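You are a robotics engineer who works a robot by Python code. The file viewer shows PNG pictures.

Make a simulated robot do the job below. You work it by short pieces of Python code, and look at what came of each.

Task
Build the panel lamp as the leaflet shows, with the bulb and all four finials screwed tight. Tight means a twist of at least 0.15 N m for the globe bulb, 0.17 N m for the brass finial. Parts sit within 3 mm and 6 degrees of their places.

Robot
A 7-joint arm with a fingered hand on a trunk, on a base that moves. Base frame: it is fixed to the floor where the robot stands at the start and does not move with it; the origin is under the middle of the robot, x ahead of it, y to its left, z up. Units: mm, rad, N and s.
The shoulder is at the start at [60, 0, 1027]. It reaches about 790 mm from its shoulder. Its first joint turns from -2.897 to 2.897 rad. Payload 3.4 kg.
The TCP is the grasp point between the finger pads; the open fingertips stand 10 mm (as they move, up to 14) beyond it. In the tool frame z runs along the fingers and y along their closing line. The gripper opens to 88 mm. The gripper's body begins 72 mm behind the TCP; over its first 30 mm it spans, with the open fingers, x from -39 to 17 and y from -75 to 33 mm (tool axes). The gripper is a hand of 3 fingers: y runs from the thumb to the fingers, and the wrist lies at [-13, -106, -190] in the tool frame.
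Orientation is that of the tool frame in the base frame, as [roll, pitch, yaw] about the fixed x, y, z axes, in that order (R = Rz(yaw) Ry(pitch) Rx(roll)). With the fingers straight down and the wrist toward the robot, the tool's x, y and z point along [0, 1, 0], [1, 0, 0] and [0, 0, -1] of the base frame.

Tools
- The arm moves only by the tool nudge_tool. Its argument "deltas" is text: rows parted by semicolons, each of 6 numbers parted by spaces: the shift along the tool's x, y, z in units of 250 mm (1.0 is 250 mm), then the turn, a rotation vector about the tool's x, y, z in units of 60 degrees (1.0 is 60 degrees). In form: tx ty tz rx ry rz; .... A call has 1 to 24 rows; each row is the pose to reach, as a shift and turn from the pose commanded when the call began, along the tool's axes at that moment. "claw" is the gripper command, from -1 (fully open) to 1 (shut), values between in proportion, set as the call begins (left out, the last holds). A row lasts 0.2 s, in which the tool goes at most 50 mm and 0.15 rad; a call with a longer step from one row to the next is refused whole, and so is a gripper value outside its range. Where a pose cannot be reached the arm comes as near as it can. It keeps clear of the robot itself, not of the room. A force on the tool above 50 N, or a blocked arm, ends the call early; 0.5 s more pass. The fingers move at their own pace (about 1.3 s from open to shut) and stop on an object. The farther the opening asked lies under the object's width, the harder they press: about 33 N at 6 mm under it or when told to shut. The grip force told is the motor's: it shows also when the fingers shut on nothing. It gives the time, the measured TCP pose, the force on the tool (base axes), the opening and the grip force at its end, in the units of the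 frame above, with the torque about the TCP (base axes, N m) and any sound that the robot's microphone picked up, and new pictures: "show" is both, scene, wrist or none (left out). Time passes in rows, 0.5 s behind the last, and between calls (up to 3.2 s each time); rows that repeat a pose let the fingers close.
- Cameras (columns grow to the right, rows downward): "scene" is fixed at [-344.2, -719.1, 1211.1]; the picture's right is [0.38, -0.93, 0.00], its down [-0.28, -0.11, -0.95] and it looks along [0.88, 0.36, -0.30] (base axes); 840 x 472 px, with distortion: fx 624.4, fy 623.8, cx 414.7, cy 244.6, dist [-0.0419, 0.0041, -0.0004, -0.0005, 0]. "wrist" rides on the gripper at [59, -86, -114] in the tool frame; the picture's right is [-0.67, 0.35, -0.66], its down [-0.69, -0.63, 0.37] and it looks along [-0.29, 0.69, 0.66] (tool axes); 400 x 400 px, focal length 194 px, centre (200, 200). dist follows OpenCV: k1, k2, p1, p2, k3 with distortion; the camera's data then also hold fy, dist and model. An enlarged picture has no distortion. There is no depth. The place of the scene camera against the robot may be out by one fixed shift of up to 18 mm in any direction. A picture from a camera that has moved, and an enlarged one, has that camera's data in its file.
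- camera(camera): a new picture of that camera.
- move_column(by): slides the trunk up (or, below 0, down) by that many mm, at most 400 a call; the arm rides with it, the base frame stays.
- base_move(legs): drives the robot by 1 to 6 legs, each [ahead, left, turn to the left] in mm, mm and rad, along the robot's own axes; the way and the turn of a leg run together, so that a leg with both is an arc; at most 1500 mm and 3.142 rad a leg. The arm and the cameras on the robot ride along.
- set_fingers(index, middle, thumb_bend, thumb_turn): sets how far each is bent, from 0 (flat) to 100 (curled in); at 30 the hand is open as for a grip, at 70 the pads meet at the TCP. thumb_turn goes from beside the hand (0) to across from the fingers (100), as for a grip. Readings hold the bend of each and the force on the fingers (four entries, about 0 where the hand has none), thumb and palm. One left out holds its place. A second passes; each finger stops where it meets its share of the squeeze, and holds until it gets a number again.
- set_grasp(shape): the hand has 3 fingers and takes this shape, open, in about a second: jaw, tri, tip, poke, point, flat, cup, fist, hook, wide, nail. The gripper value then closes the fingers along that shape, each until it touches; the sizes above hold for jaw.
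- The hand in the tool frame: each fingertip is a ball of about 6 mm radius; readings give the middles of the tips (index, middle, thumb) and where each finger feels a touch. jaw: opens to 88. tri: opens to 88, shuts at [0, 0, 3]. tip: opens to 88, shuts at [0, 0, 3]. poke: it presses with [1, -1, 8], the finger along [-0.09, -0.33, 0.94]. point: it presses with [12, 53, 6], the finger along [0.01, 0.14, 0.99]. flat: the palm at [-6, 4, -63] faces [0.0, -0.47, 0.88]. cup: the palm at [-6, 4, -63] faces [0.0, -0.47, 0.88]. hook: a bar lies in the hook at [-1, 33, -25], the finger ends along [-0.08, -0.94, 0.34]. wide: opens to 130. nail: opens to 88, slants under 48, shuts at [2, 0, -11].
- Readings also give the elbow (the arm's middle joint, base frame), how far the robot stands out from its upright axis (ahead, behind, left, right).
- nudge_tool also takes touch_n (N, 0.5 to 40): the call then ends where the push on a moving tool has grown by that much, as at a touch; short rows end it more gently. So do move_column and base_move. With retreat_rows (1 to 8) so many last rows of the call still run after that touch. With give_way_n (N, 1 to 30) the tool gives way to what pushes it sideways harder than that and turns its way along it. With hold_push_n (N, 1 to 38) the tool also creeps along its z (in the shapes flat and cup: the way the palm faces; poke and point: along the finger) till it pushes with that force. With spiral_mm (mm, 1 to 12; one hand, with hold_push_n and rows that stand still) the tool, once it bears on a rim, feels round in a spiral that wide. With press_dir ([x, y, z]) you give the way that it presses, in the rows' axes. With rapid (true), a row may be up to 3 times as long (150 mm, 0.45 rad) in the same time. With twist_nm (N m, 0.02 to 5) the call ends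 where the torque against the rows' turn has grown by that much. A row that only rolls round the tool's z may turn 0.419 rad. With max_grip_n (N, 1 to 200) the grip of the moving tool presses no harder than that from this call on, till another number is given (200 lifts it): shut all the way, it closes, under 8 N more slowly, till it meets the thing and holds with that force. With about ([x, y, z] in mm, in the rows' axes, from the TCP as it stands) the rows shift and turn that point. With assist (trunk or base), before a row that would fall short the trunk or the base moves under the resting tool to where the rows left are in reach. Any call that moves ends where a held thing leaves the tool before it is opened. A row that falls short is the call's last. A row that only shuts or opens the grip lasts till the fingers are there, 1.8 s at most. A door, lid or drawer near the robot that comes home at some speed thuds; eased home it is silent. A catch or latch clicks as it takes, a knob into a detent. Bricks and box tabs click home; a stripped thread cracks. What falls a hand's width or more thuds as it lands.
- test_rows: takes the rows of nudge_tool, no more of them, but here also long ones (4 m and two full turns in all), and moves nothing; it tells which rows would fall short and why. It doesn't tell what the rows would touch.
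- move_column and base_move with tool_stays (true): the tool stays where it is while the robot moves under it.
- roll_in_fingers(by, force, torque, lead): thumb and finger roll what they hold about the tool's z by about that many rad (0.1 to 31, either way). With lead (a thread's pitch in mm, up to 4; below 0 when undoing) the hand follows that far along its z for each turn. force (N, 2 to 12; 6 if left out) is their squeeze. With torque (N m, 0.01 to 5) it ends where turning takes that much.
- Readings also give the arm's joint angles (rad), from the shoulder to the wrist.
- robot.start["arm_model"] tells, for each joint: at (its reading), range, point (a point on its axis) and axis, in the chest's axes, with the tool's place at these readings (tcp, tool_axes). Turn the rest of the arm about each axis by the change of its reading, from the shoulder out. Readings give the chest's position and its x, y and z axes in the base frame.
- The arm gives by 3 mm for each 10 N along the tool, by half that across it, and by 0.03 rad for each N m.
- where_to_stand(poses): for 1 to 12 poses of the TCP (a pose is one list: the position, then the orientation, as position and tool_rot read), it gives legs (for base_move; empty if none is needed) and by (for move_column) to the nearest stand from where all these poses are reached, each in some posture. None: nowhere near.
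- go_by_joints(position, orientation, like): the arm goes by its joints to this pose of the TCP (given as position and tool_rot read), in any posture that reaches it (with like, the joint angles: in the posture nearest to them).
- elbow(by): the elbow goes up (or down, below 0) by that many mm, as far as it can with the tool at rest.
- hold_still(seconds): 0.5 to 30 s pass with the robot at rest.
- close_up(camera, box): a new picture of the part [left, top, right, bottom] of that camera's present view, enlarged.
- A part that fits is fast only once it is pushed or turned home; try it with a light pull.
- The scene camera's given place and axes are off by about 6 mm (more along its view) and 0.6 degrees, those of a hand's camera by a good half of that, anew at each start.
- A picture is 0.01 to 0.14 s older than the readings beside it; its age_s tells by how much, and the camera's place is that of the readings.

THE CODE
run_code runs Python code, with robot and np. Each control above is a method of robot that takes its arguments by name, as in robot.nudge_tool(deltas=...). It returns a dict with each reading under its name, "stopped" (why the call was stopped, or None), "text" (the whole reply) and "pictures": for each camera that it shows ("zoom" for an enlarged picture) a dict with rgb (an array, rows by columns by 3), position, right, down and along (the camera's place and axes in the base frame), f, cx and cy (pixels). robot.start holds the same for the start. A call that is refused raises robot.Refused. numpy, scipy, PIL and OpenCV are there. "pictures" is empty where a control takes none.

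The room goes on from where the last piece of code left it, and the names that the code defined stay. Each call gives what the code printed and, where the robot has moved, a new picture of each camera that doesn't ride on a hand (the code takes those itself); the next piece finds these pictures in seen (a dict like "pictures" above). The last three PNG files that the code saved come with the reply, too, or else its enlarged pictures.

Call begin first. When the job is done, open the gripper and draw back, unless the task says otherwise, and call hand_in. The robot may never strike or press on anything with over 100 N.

Request:
begin()

```text
The code runs in /workdir/runs/start0.
clock: 0.0
position: [258.3, -308.9, 1072.7]
tool_rot: [3.141, 0.0, 1.57]
force: [-0.9, 0.2, -0.5]
moment: [0.02, -0.02, 0.0]
grip_width: 87.4
gripper_force: 0.0
shape: jaw
bend: [30.0, 30.0, 30.0, 97.0]
finger forces: [0.0, 0.0, 0.0, 0.0, 0.0, 0.1]
fingertips: [[5.7, 49.0, 2.3], [-7.8, 50.1, 2.6], [-0.4, -49.6, 1.1]]
joint angles: [0.829, -0.044, -0.449, 1.803, 0.635, 1.239, -1.45]
elbow: [58.2, -21.6, 1285.2]
trunk travel left (down, up): [-500.0, 90.0]
robot x, y, heading: [-1.0, 1.3, 0.005]
stands out: [322.0, 245.0, 238.0, 362.0]
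chest position: [-2.3, -0.5, 1027.6]
chest axes: [[1.0, 0.0, 0.0008], [0.0, 1.0, -0.0001], [-0.0008, 0.0001, 1.0]]
at 0 s; pictures: scene
```

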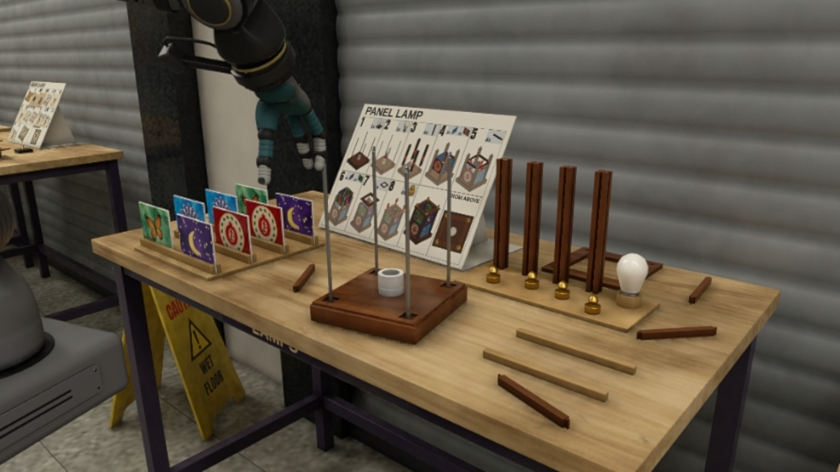

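```python
from PIL import Image
print(robot.start.keys())
print(robot.start['arm_model'])
def save(p,name):
    Image.fromarray(p['rgb']).save(name)
r=robot.close_up(camera='scene',box=[320,95,530,275])
print(r['text']); 
p=r['pictures']['zoom']; print({k:v for k,v in p.items() if k!='rgb'}, p['rgb'].shape)
save(p,'a.png')
r=robot.camera(camera='wrist'); save(r['pictures']['wrist'],'w.png'); print({k:v for k,v in r['pictures']['wrist'].items() if k!='rgb'})
print({k:v for k,v in robot.start['pictures']['scene'].items() if k!='rgb'})
```

```text
dict_keys(['stopped', 'text', 'clock', 'position', 'tool_rot', 'force', 'moment', 'grip_width', 'gripper_force', 'shape', 'bend', 'finger forces', 'fingertips', 'joint angles', 'elbow', 'trunk travel left (down, up)', 'robot x, y, heading', 'stands out', 'chest position', 'chest axes', 'pictures', 'arm_model'])
{'at': [0.82886, -0.04346, -0.44925, 1.80205, 0.63513, 1.23953, -1.44967], 'range': [[-2.86234, 2.86234], [-1.46608, 2.05949], [-2.56563, 2.56563], [0.03491, 2.56563], [-2.86234, 2.86234], [-2.00713, 2.00713], [-3.00197, 3.00197]], 'point': [[60.7, -0.1, -153.2], [60.8, -0.1, 0.3], [58.6, 2.4, 78.4], [63.2, -24.6, 261.8], [93.0, -124.3, 276.4], [153.6, -322.6, 236.0], [195.7, -322.6, 180.0]], 'axis': [[-0.0008, 0.0001, -1.0], [0.7372, 0.6757, -0.0005], [-0.0286, 0.0319, 0.9991], [0.9572, 0.2888, 0.0181], [0.2868, -0.9387, -0.1913], [0.7932, 0.1208, 0.5968], [0.6012, 0.0001, -0.7991]], 'slides': [False, False, False, False, False, False, False], 'tcp': [259.4, -309.9, 46.1], 'tool_axes': [[0.0, 1.0, 0.0], [1.0, 0.0, -0.0008], [-0.0008, 0.0, -1.0]]}
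2.62 times; it has an f, cx and cy of its own
{'position': array([-344.2, -719.1, 1211.1]), 'right': array([ 0.3757, -0.9267,  0.    ]), 'down': array([-0.2792, -0.1132, -0.9535]), 'along': array([ 0.8837,  0.3582, -0.3013]), 'f': 1638.3, 'cx': 392.5, 'cy': 394.3, 'age_s': 0.047} (475, 840, 3)
{'position': array([ 171.9, -249.8, 1187.4]), 'right': array([ 0.3486, -0.6698,  0.6556]), 'down': array([-0.6284, -0.686 , -0.3668]), 'along': array([ 0.6955, -0.2841, -0.66  ]), 'f': 194.2, 'cx': 200.0, 'cy': 200.0, 'age_s': 0.036}
{'position': array([-344.2, -719.1, 1211.1]), 'right': array([ 0.3757, -0.9267,  0.    ]), 'down': array([-0.2792, -0.1132, -0.9535]), 'along': array([ 0.8837,  0.3582, -0.3013]), 'f': 624.4, 'cx': 414.7, 'cy': 244.6, 'fy': 623.8, 'dist': array([-0.0419,  0.0041, -0.0004, -0.0005,  0.    ]), 'model': 'radial', 'age_s': 0.047}
at 0 s; pictures: a.png, w.png
```

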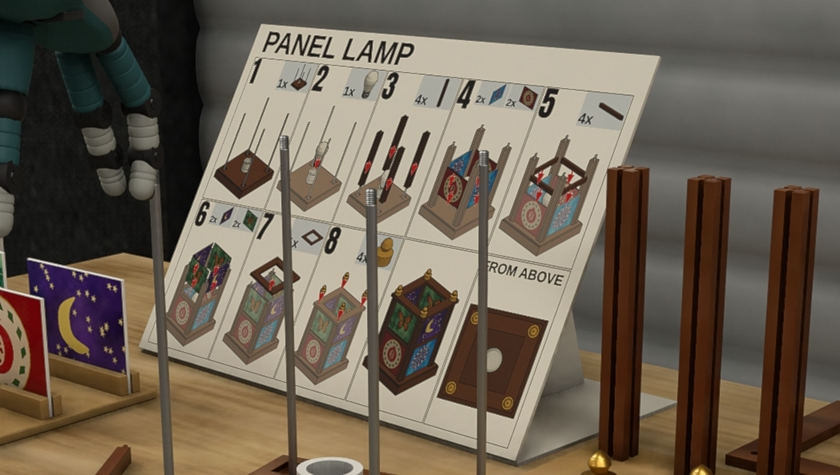

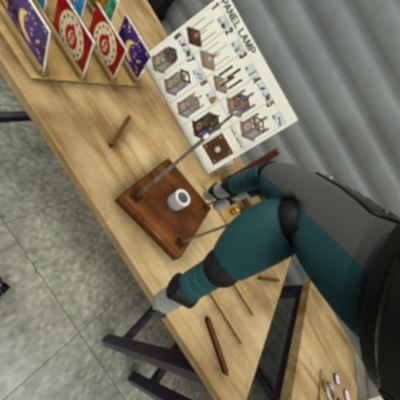

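```python
def zoom(cam,box,name):
    r=robot.close_up(camera=cam,box=box); p=r['pictures']['zoom']; save(p,name); return p
zoom('scene',[335,112,435,190],'a.png')
zoom('scene',[410,115,515,200],'b.png')
zoom('scene',[322,165,422,245],'c.png')
```

```text
at 0 s; pictures: a.png, b.png, c.png
```

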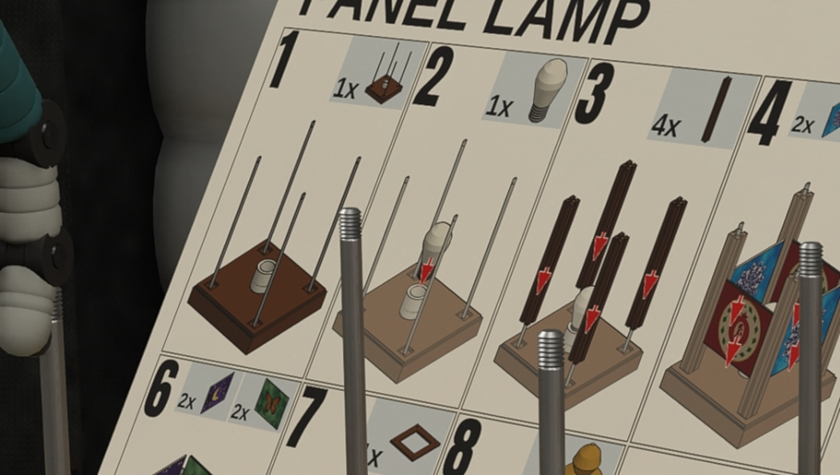

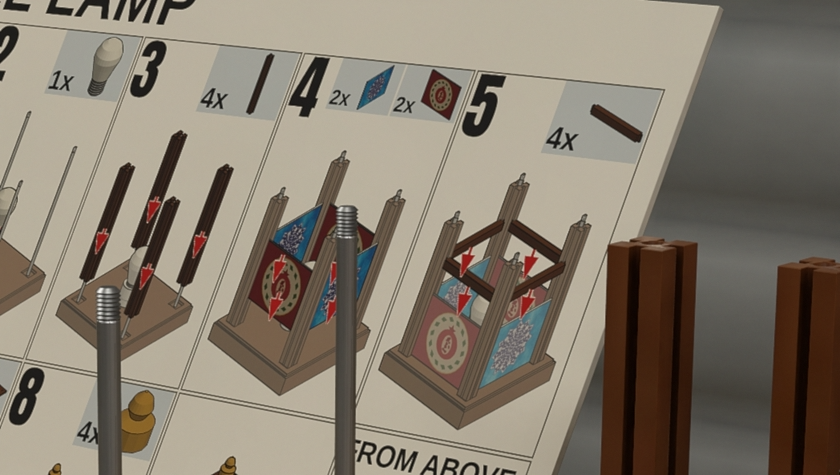

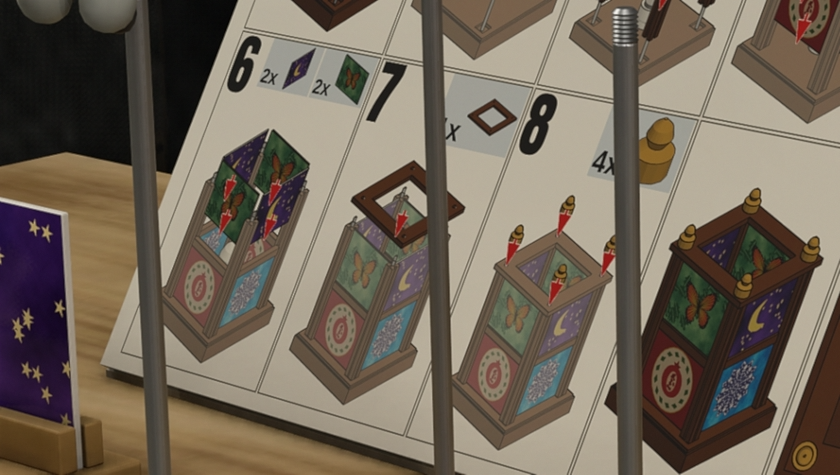

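```python
zoom('scene',[390,180,495,260],'a.png')
zoom('scene',[125,170,335,290],'b.png')
zoom('scene',[470,145,730,350],'c.png')
```

```text
at 0 s; pictures: a.png, b.png, c.png
```

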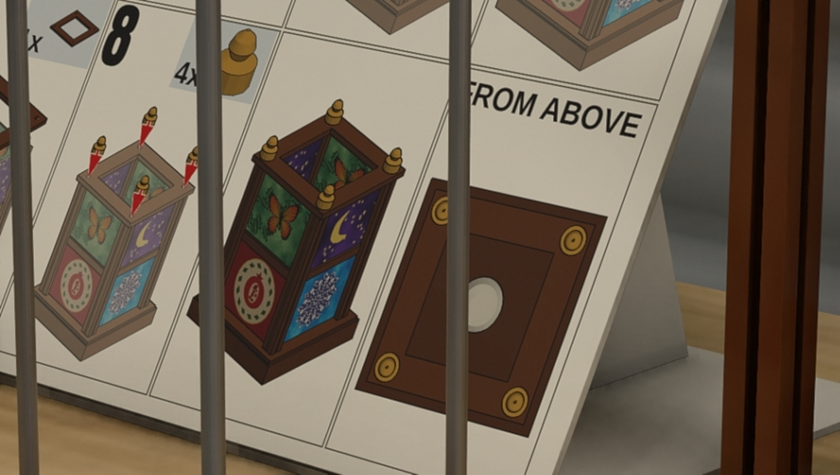

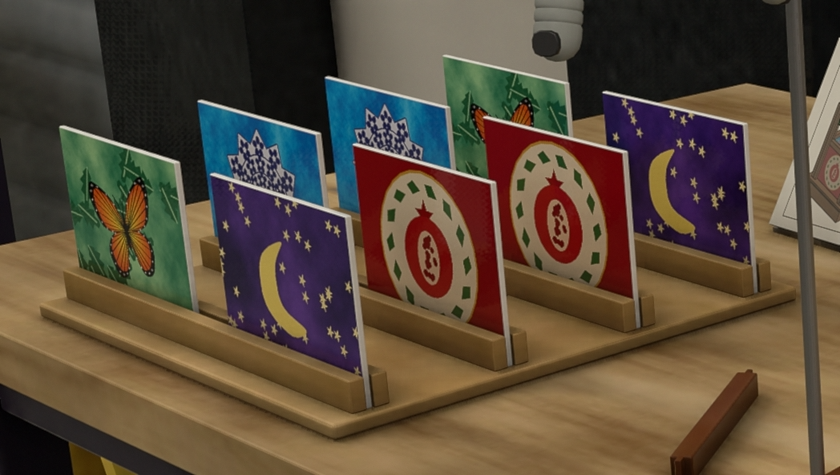

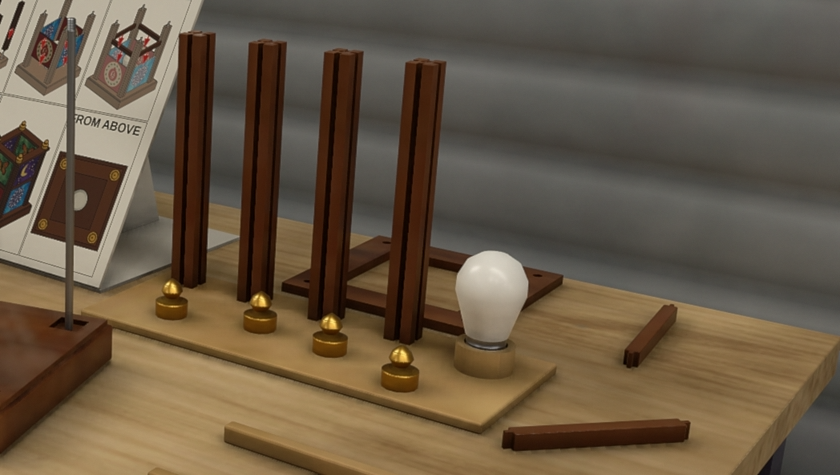

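```python
zoom('scene',[295,250,480,350],'a.png')
zoom('scene',[470,310,730,440],'b.png')
zoom('scene',[485,145,625,215],'c.png')
```

```text
at 0 s; pictures: a.png, b.png, c.png
```

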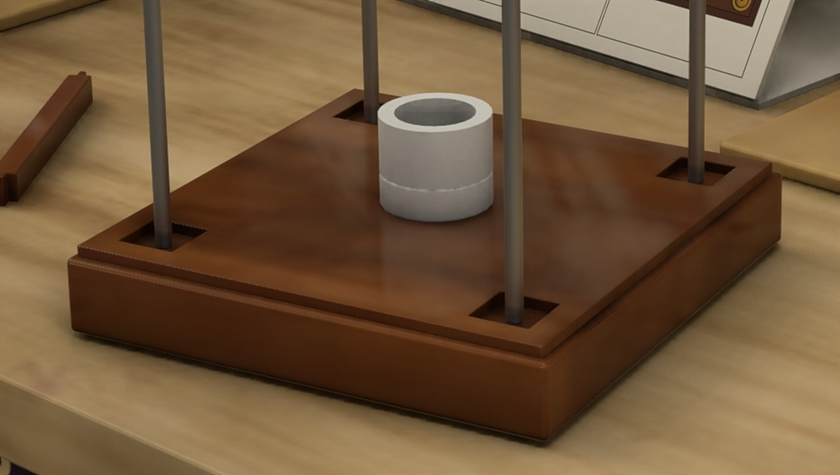

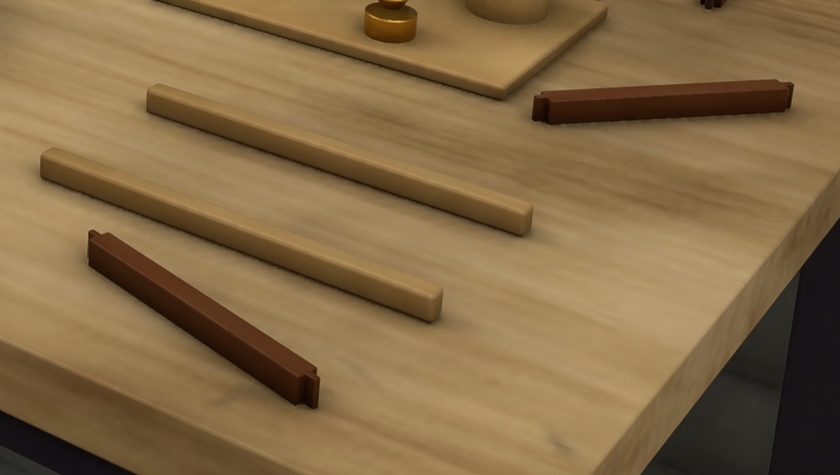

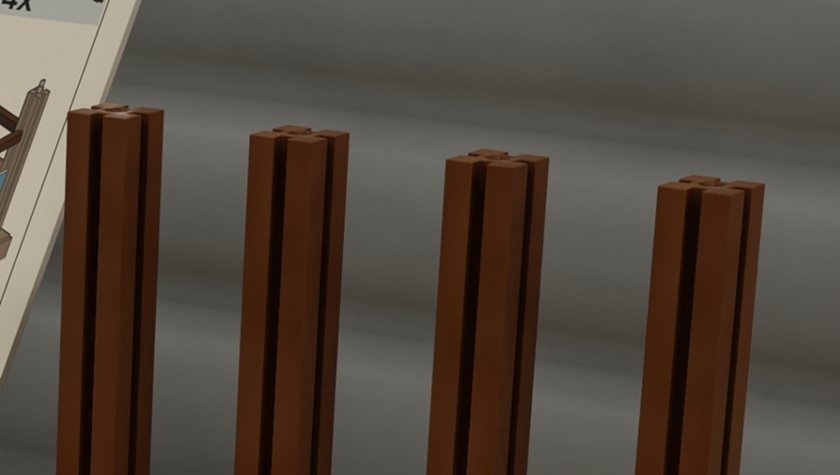

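```python
import cv2, json, time
from scipy.spatial.transform import Rotation as Rot
from scipy.optimize import least_squares
np.set_printoptions(precision=2,suppress=True,linewidth=160)
def ray(p,uv):
    u,v=uv
    if 'dist' in p:
        K=np.array([[p['f'],0,p['cx']],[0,p.get('fy',p['f']),p['cy']],[0,0,1]])
        x,y=cv2.undistortPoints(np.array([[[u,v]]],float),K,np.array(p['dist'],float))[0,0]
    else:
        x=(u-p['cx'])/p['f']; y=(v-p['cy'])/p['f']
    d=x*np.array(p['right'])+y*np.array(p['down'])+np.array(p['along'])
    return np.array(p['position'],float), d/np.linalg.norm(d)
def tri(obs):
    A=np.zeros((3,3)); b=np.zeros(3); rs=[]
    for p,uv in obs:
        o,d=ray(p,uv); M=np.eye(3)-np.outer(d,d); A+=M; b+=M@o; rs.append((o,M))
    X=np.linalg.solve(A,b)
    return X,[round(float(np.linalg.norm(M@(X-o))),2) for o,M in rs]
def onz(p,uv,z):
    o,d=ray(p,uv); return o+d*(z-o[2])/d[2]
def proj(p,X):
    X=np.array(X,float)-p['position']
    c=np.stack([X@p['right'],X@p['down'],X@p['along']],-1)
    x=c[...,0]/c[...,2]; y=c[...,1]/c[...,2]
    if 'dist' in p:
        k1,k2,p1,p2,k3=p['dist']; r2=x*x+y*y; s=1+k1*r2+k2*r2*r2
        x,y=x*s+2*p1*x*y+p2*(r2+2*x*x), y*s+p1*(r2+2*y*y)+2*p2*x*y
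    return np.stack([p['f']*x+p['cx'],p.get('fy',p['f'])*y+p['cy']],-1)
S0=robot.start['pictures']['scene']; W0=r['pictures']['wrist'] if 'wrist' in r['pictures'] else None
print(tri([(S0,(391,272)),(W0,(182,198))]))
print(tri([(S0,(312,308)),(W0,(115,200))]))
print(tri([(S0,(415,331)),(W0,(174,259))]))
print(tri([(S0,(568,423)),(W0,(225,374))]))
print(tri([(S0,(516,116)),(W0,(298,119))]))
```

```text
(array([ 465.6 , -346.77,  881.08]), [6.79, 6.79])
(array([ 378.23, -253.51,  841.78]), [10.0, 10.0])
(array([ 366.99, -422.79,  837.61]), [10.21, 10.21])
(array([ 246.71, -651.87,  825.38]), [6.04, 6.04])
(array([ 836.72, -446.98, 1086.23]), [2.14, 2.14])
at 0 s; pictures: none, as the robot has not moved
```

```python
def RofE(e): return Rot.from_euler('xyz',e).as_matrix()
def EofR(R): return list(Rot.from_matrix(R).as_euler('xyz'))
def Rz(a): return Rot.from_euler('z',a,degrees=True).as_matrix()
def Rx(a): return Rot.from_euler('x',a,degrees=True).as_matrix()
def Ry(a): return Rot.from_euler('y',a,degrees=True).as_matrix()
RD=np.array([[0,1,0],[1,0,0],[0,0,-1.]]).T
def Rd(a,tilt=0,side=0): return Rz(a)@RD@Rx(tilt)@Ry(side)
class St: pass
st=St(); st.last=robot.start; st.p=np.array(robot.start['position'],float); st.R=RofE(robot.start['tool_rot'])
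def upd(r):
    st.last=r; st.mp=np.array(r['position'],float); st.mR=RofE(r['tool_rot']); return r
upd(robot.start)
def sync(): st.p=st.mp.copy(); st.R=st.mR.copy()
def brief(r=None):
    r=r or st.last
    R=RofE(r['tool_rot']); yaw=np.degrees(np.arctan2(R[1,1],R[0,1]))
    print('t',r['clock'],'p',r['position'],'yaw %.1f'%yaw,'z',np.round(R[:,2],3).tolist(),'F',r['force'],'M',r['moment'],'w',r['grip_width'],'g',r['gripper_force'],'stop',r['stopped'])
def rows_for(poses,p0=None,R0=None):
    p0=st.p if p0 is None else p0; R0=st.R if R0 is None else R0
    out=[]
    for p,R in poses:
        t=R0.T@(np.array(p)-p0)/250; w=Rot.from_matrix(R0.T@R).as_rotvec()/(np.pi/3)
        out.append(' '.join('%.6f'%v for v in list(t)+list(w)))
    return '; '.join(out)
def interp(p0,R0,p1,R1,step=35,rstep=0.12,ease=False):
    p1=np.array(p1,float); w=Rot.from_matrix(R0.T@R1).as_rotvec()
    n=max(1,int(np.ceil(max(np.linalg.norm(p1-p0)/step,np.linalg.norm(w)/rstep))))
    return [(p0+(p1-p0)*k/n,R0@Rot.from_rotvec(w*k/n).as_matrix()) for k in range(1,n+1)]
def run(poses,**kw):
    r=None
    for i in range(0,len(poses),24):
        ch=poses[i:i+24]
        r=upd(robot.nudge_tool(deltas=rows_for(ch),**kw))
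        if r['stopped']:
            sync(); return r
        st.p=np.array(ch[-1][0],float); st.R=ch[-1][1].copy()
    return r
def go(p=None,R=None,step=35,rstep=0.12,hold=0,q=False,**kw):
    p=st.p if p is None else np.array(p,float); R=st.R if R is None else R
    poses=interp(st.p,st.R,p,R,step,rstep)+[(p,R)]*hold
    r=run(poses,**kw)
    if not q or r['stopped']: brief(r)
    return r
def test(p,R):
    return robot.test_rows(deltas=rows_for([(p,R)]))['text']
r=go([258.3,-308.9,1150],Rd(0))
print(r['text'])
for nm,uv in dict(a=(92,240),b=(565,470),c=(780,290),d=(700,410)).items(): print(nm,onz(S0,uv,815))
```

```text
t 1.7 p [258.0, -309.6, 1151.0] yaw -0.0 z [0.003, -0.0, -1.0] F [-0.4, 0.3, -0.7] M [-0.01, -0.01, -0.01] w 87.5 g 0.1 stop None
clock: 1.7
position: [258.0, -309.6, 1151.0]
tool_rot: [3.139, 0.0, 1.57]
force: [-0.4, 0.3, -0.7]
moment: [-0.01, -0.01, -0.01]
grip_width: 87.5
gripper_force: 0.1
shape: jaw
bend: [30.0, 30.0, 30.0, 97.0]
finger forces: [0.0, 0.0, 0.0, 0.1, 0.0, 0.1]
fingertips: [[5.7, 49.0, 2.3], [-7.8, 50.1, 2.6], [-0.4, -49.6, 1.1]]
joint angles: [0.826, -0.03, -0.456, 1.541, 0.607, 1.443, -1.304]
elbow: [64.0, -27.3, 1287.7]
joints allow a turn about the tool's z of: [2.793, -0.698]
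trunk travel left (down, up): [-500.0, 90.0]
robot x, y, heading: [-1.0, 1.3, 0.005]
stands out: [321.0, 245.0, 238.0, 366.0]
chest position: [-2.3, -0.5, 1027.6]
chest axes: [[1.0, 0.0, 0.0008], [0.0, 1.0, -0.0001], [-0.0008, 0.0001, 1.0]]
a [583.88 415.46 815.  ]
b [ 188.86 -663.    815.  ]
c [ 812.76 -933.02  815.  ]
d [ 354.05 -790.91  815.  ]
at 2 s; pictures: scene
```

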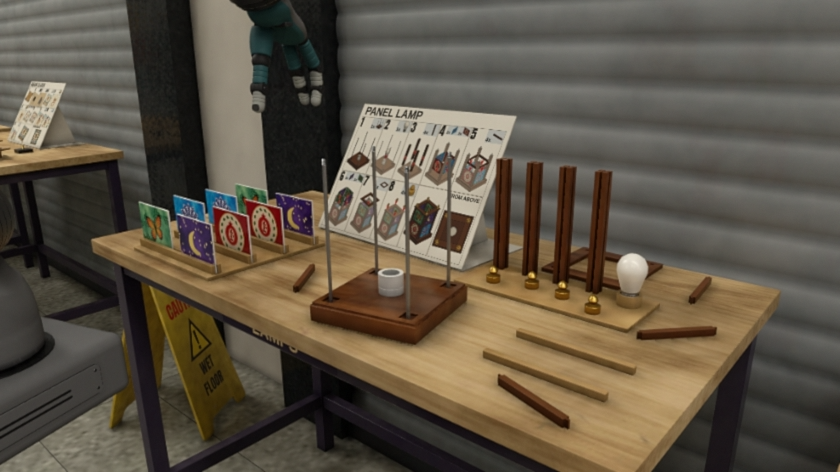

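```python
t=time.time()
for box in ([0,0,200,200],[200,200,400,400],[0,0,400,400],[100,150,150,200],[100,150,200,200]):
    r=robot.close_up(camera='wrist',box=box); p=r['pictures']['zoom']
    print(r['text'],p['rgb'].shape,{k:v for k,v in p.items() if k!='rgb'},time.time()-t)
print(r.keys())
r=robot.camera(camera='wrist'); print(r.keys(), r['text'],{k:v for k,v in r['pictures']['wrist'].items() if k!='rgb'})
print(robot.test_rows(deltas=rows_for([([400,-330,1200],Rd(-20))]))['text'])
```

```text
2.00 times; it has an f, cx and cy of its own (400, 400, 3) {'position': array([ 171.8, -251.5, 1264.1]), 'right': array([ 0.35, -0.67,  0.66]), 'down': array([-0.63, -0.68, -0.37]), 'along': array([ 0.69, -0.29, -0.66]), 'f': 388.5, 'cx': 400.0, 'cy': 400.0, 'age_s': 0.042} 0.5726182460784912
2.00 times; it has an f, cx and cy of its own (400, 400, 3) {'position': array([ 171.8, -251.5, 1264.1]), 'right': array([ 0.35, -0.67,  0.66]), 'down': array([-0.63, -0.68, -0.37]), 'along': array([ 0.69, -0.29, -0.66]), 'f': 388.5, 'cx': 0.0, 'cy': 0.0, 'age_s': 0.042} 1.1012871265411377
1.00 times; it has an f, cx and cy of its own (400, 400, 3) {'position': array([ 171.8, -251.5, 1264.1]), 'right': array([ 0.35, -0.67,  0.66]), 'down': array([-0.63, -0.68, -0.37]), 'along': array([ 0.69, -0.29, -0.66]), 'f': 194.2, 'cx': 200.0, 'cy': 200.0, 'age_s': 0.042} 1.5149922370910645
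8.00 times; it has an f, cx and cy of its own (400, 400, 3) {'position': array([ 171.8, -251.5, 1264.1]), 'right': array([ 0.35, -0.67,  0.66]), 'down': array([-0.63, -0.68, -0.37]), 'along': array([ 0.69, -0.29, -0.66]), 'f': 1553.9, 'cx': 800.0, 'cy': 400.0, 'age_s': 0.042} 1.8928427696228027
4.00 times; it has an f, cx and cy of its own (400, 400, 3) {'position': array([ 171.8, -251.5, 1264.1]), 'right': array([ 0.35, -0.67,  0.66]), 'down': array([-0.63, -0.68, -0.37]), 'along': array([ 0.69, -0.29, -0.66]), 'f': 777.0, 'cx': 400.0, 'cy': 300.0, 'age_s': 0.042} 2.3144116401672363
dict_keys(['stopped', 'text', '4.00 times; it has an f, cx and cy of its own', 'pictures'])
dict_keys(['stopped', 'text', 'taken', 'pictures']) taken {'position': array([ 171.8, -251.5, 1264.1]), 'right': array([ 0.35, -0.67,  0.66]), 'down': array([-0.63, -0.68, -0.37]), 'along': array([ 0.69, -0.29, -0.66]), 'f': 194.2, 'cx': 200.0, 'cy': 200.0, 'age_s': 0.042}
every row is in reach
fingertips at the last pose, as now bent (base frame): [[448.0, -343.0, 1198.0], [444.0, -356.0, 1197.0], [353.0, -314.0, 1199.0]]
at 2 s; pictures: scene, 017_zoom.png, 018_zoom.png, 019_zoom.png
```

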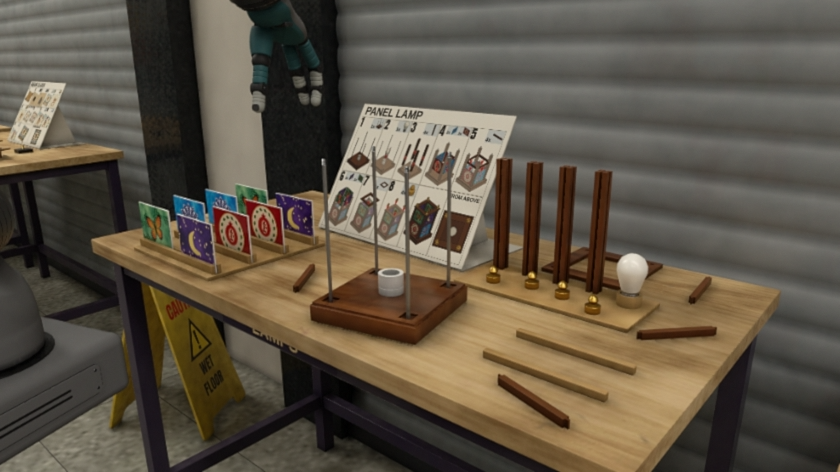

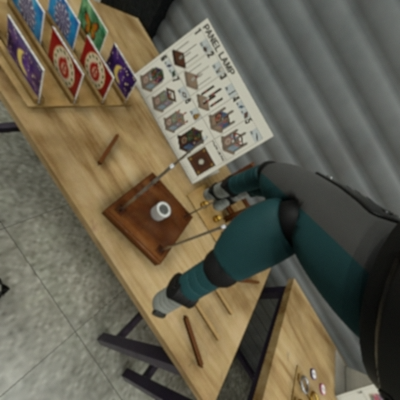

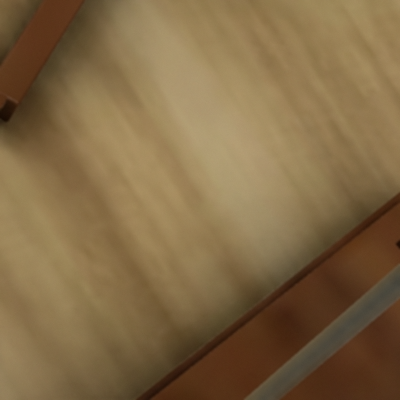

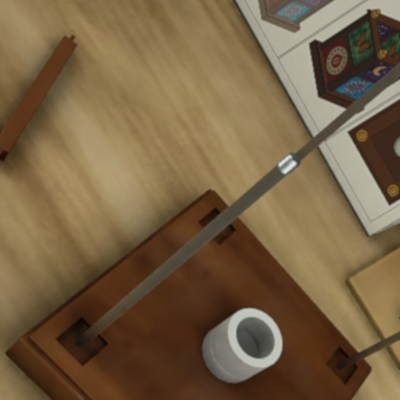

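```python
import pickle, os
def mosaic(cam='wrist',n=4,box=None):
    W,H=(400,400) if cam=='wrist' else (840,472)
    if box is None: box=[0,0,W,H]
    l,t,rr,b=box; w=(rr-l)/n; h=(b-t)/n
    tiles=[]
    for j in range(n):
        for i in range(n):
            tiles.append(robot.close_up(camera=cam,box=[l+i*w,t+j*h,l+(i+1)*w,t+(j+1)*h])['pictures']['zoom'])
    p0=tiles[0]; th,tw=p0['rgb'].shape[:2]
    offs=[(p0['cx']-q['cx'],p0['cy']-q['cy']) for q in tiles]
    WW=int(round(max(o[0] for o in offs)))+tw; HH=int(round(max(o[1] for o in offs)))+th
    im=np.zeros((HH,WW,3),np.uint8)
    for q,(ox,oy) in zip(tiles,offs):
        ix,iy=int(round(ox)),int(round(oy)); a=q['rgb']
        if abs(ix-ox)>0.06 or abs(iy-oy)>0.06:
            a=cv2.warpAffine(a,np.array([[1,0,ox-ix],[0,1,oy-iy]],float),(tw,th),flags=cv2.INTER_LINEAR,borderMode=cv2.BORDER_REPLICATE)
        im[iy:iy+th,ix:ix+tw]=a
    p=dict(p0); p['rgb']=im; p['tp']=st.mp.copy(); p['tR']=st.mR.copy(); p['cam']=cam; p['rd']={k:v for k,v in st.last.items() if k not in('pictures',)}
    return p
V=[]
def view():
    upd(robot.hold_still(seconds=0.5))
    p=mosaic(); V.append(p)
    Rc=np.stack([p['right'],p['down'],p['along']],1)
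    print(len(V)-1,'cam in tool',p['tR'].T@(p['position']-p['tp']),np.round(Rot.from_matrix(p['tR'].T@Rc).as_rotvec(),4).tolist(),'err',st.mp-st.p,np.round(Rot.from_matrix(st.mR@st.R.T).as_rotvec(),4).tolist())
    return p
view()
for pos,R in [([350,-400,1150],Rd(-20,-20)),([400,-480,1150],Rd(-40,-20)),([420,-280,1150],Rd(-60,-10))]:
    print(test(pos,R))
    go(pos,R); view()
save(V[1],'a.png'); save(V[2],'b.png'); save(V[3],'c.png')
```

```text
0 cam in tool [  58.03  -86.05 -113.32] [-0.7248, 0.8157, 2.2834] err [-0.2 -0.8  1. ] [-0.0, -0.0026, -0.0008]
every row is in reach
fingertips at the last pose, as now bent (base frame): [[396.0, -412.0, 1165.0], [392.0, -426.0, 1164.0], [306.0, -385.0, 1132.0]]
t 3.8 p [349.9, -399.3, 1147.1] yaw -20.0 z [0.325, -0.111, -0.939] F [-0.1, -0.4, -0.4] M [-0.04, 0.0, 0.03] w 87.7 g 0.0 stop None
1 cam in tool [  59.12  -84.87 -114.11] [-0.7263, 0.8167, 2.283] err [ 0.   0.7 -2.8] [0.0023, -0.0025, 0.0033]
every row is in reach
fingertips at the last pose, as now bent (base frame): [[439.0, -507.0, 1165.0], [431.0, -519.0, 1165.0], [365.0, -451.0, 1132.0]]
t 5.4 p [400.1, -479.2, 1148.7] yaw -39.9 z [0.264, -0.221, -0.939] F [0.3, -0.2, 0.7] M [0.01, -0.01, 0.03] w 87.7 g 0.0 stop None
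2 cam in tool [  57.94  -84.93 -114.7 ] [-0.7226, 0.8147, 2.2845] err [ 0.3  0.5 -1.3] [-0.0029, -0.0035, 0.0023]
every row is in reach
fingertips at the last pose, as now bent (base frame): [[449.0, -320.0, 1157.0], [437.0, -328.0, 1156.0], [396.0, -238.0, 1141.0]]
t 7.6 p [419.5, -280.2, 1149.3] yaw -59.8 z [0.089, -0.15, -0.985] F [-0.4, 0.2, -0.4] M [0.03, -0.02, 0.0] w 87.7 g 0.2 stop None
3 cam in tool [  60.35  -84.99 -114.24] [-0.7248, 0.8189, 2.2837] err [-0.7  0.  -0.7] [0.0004, -0.0009, 0.0034]
at 8 s; pictures: scene, a.png, b.png, c.png
```

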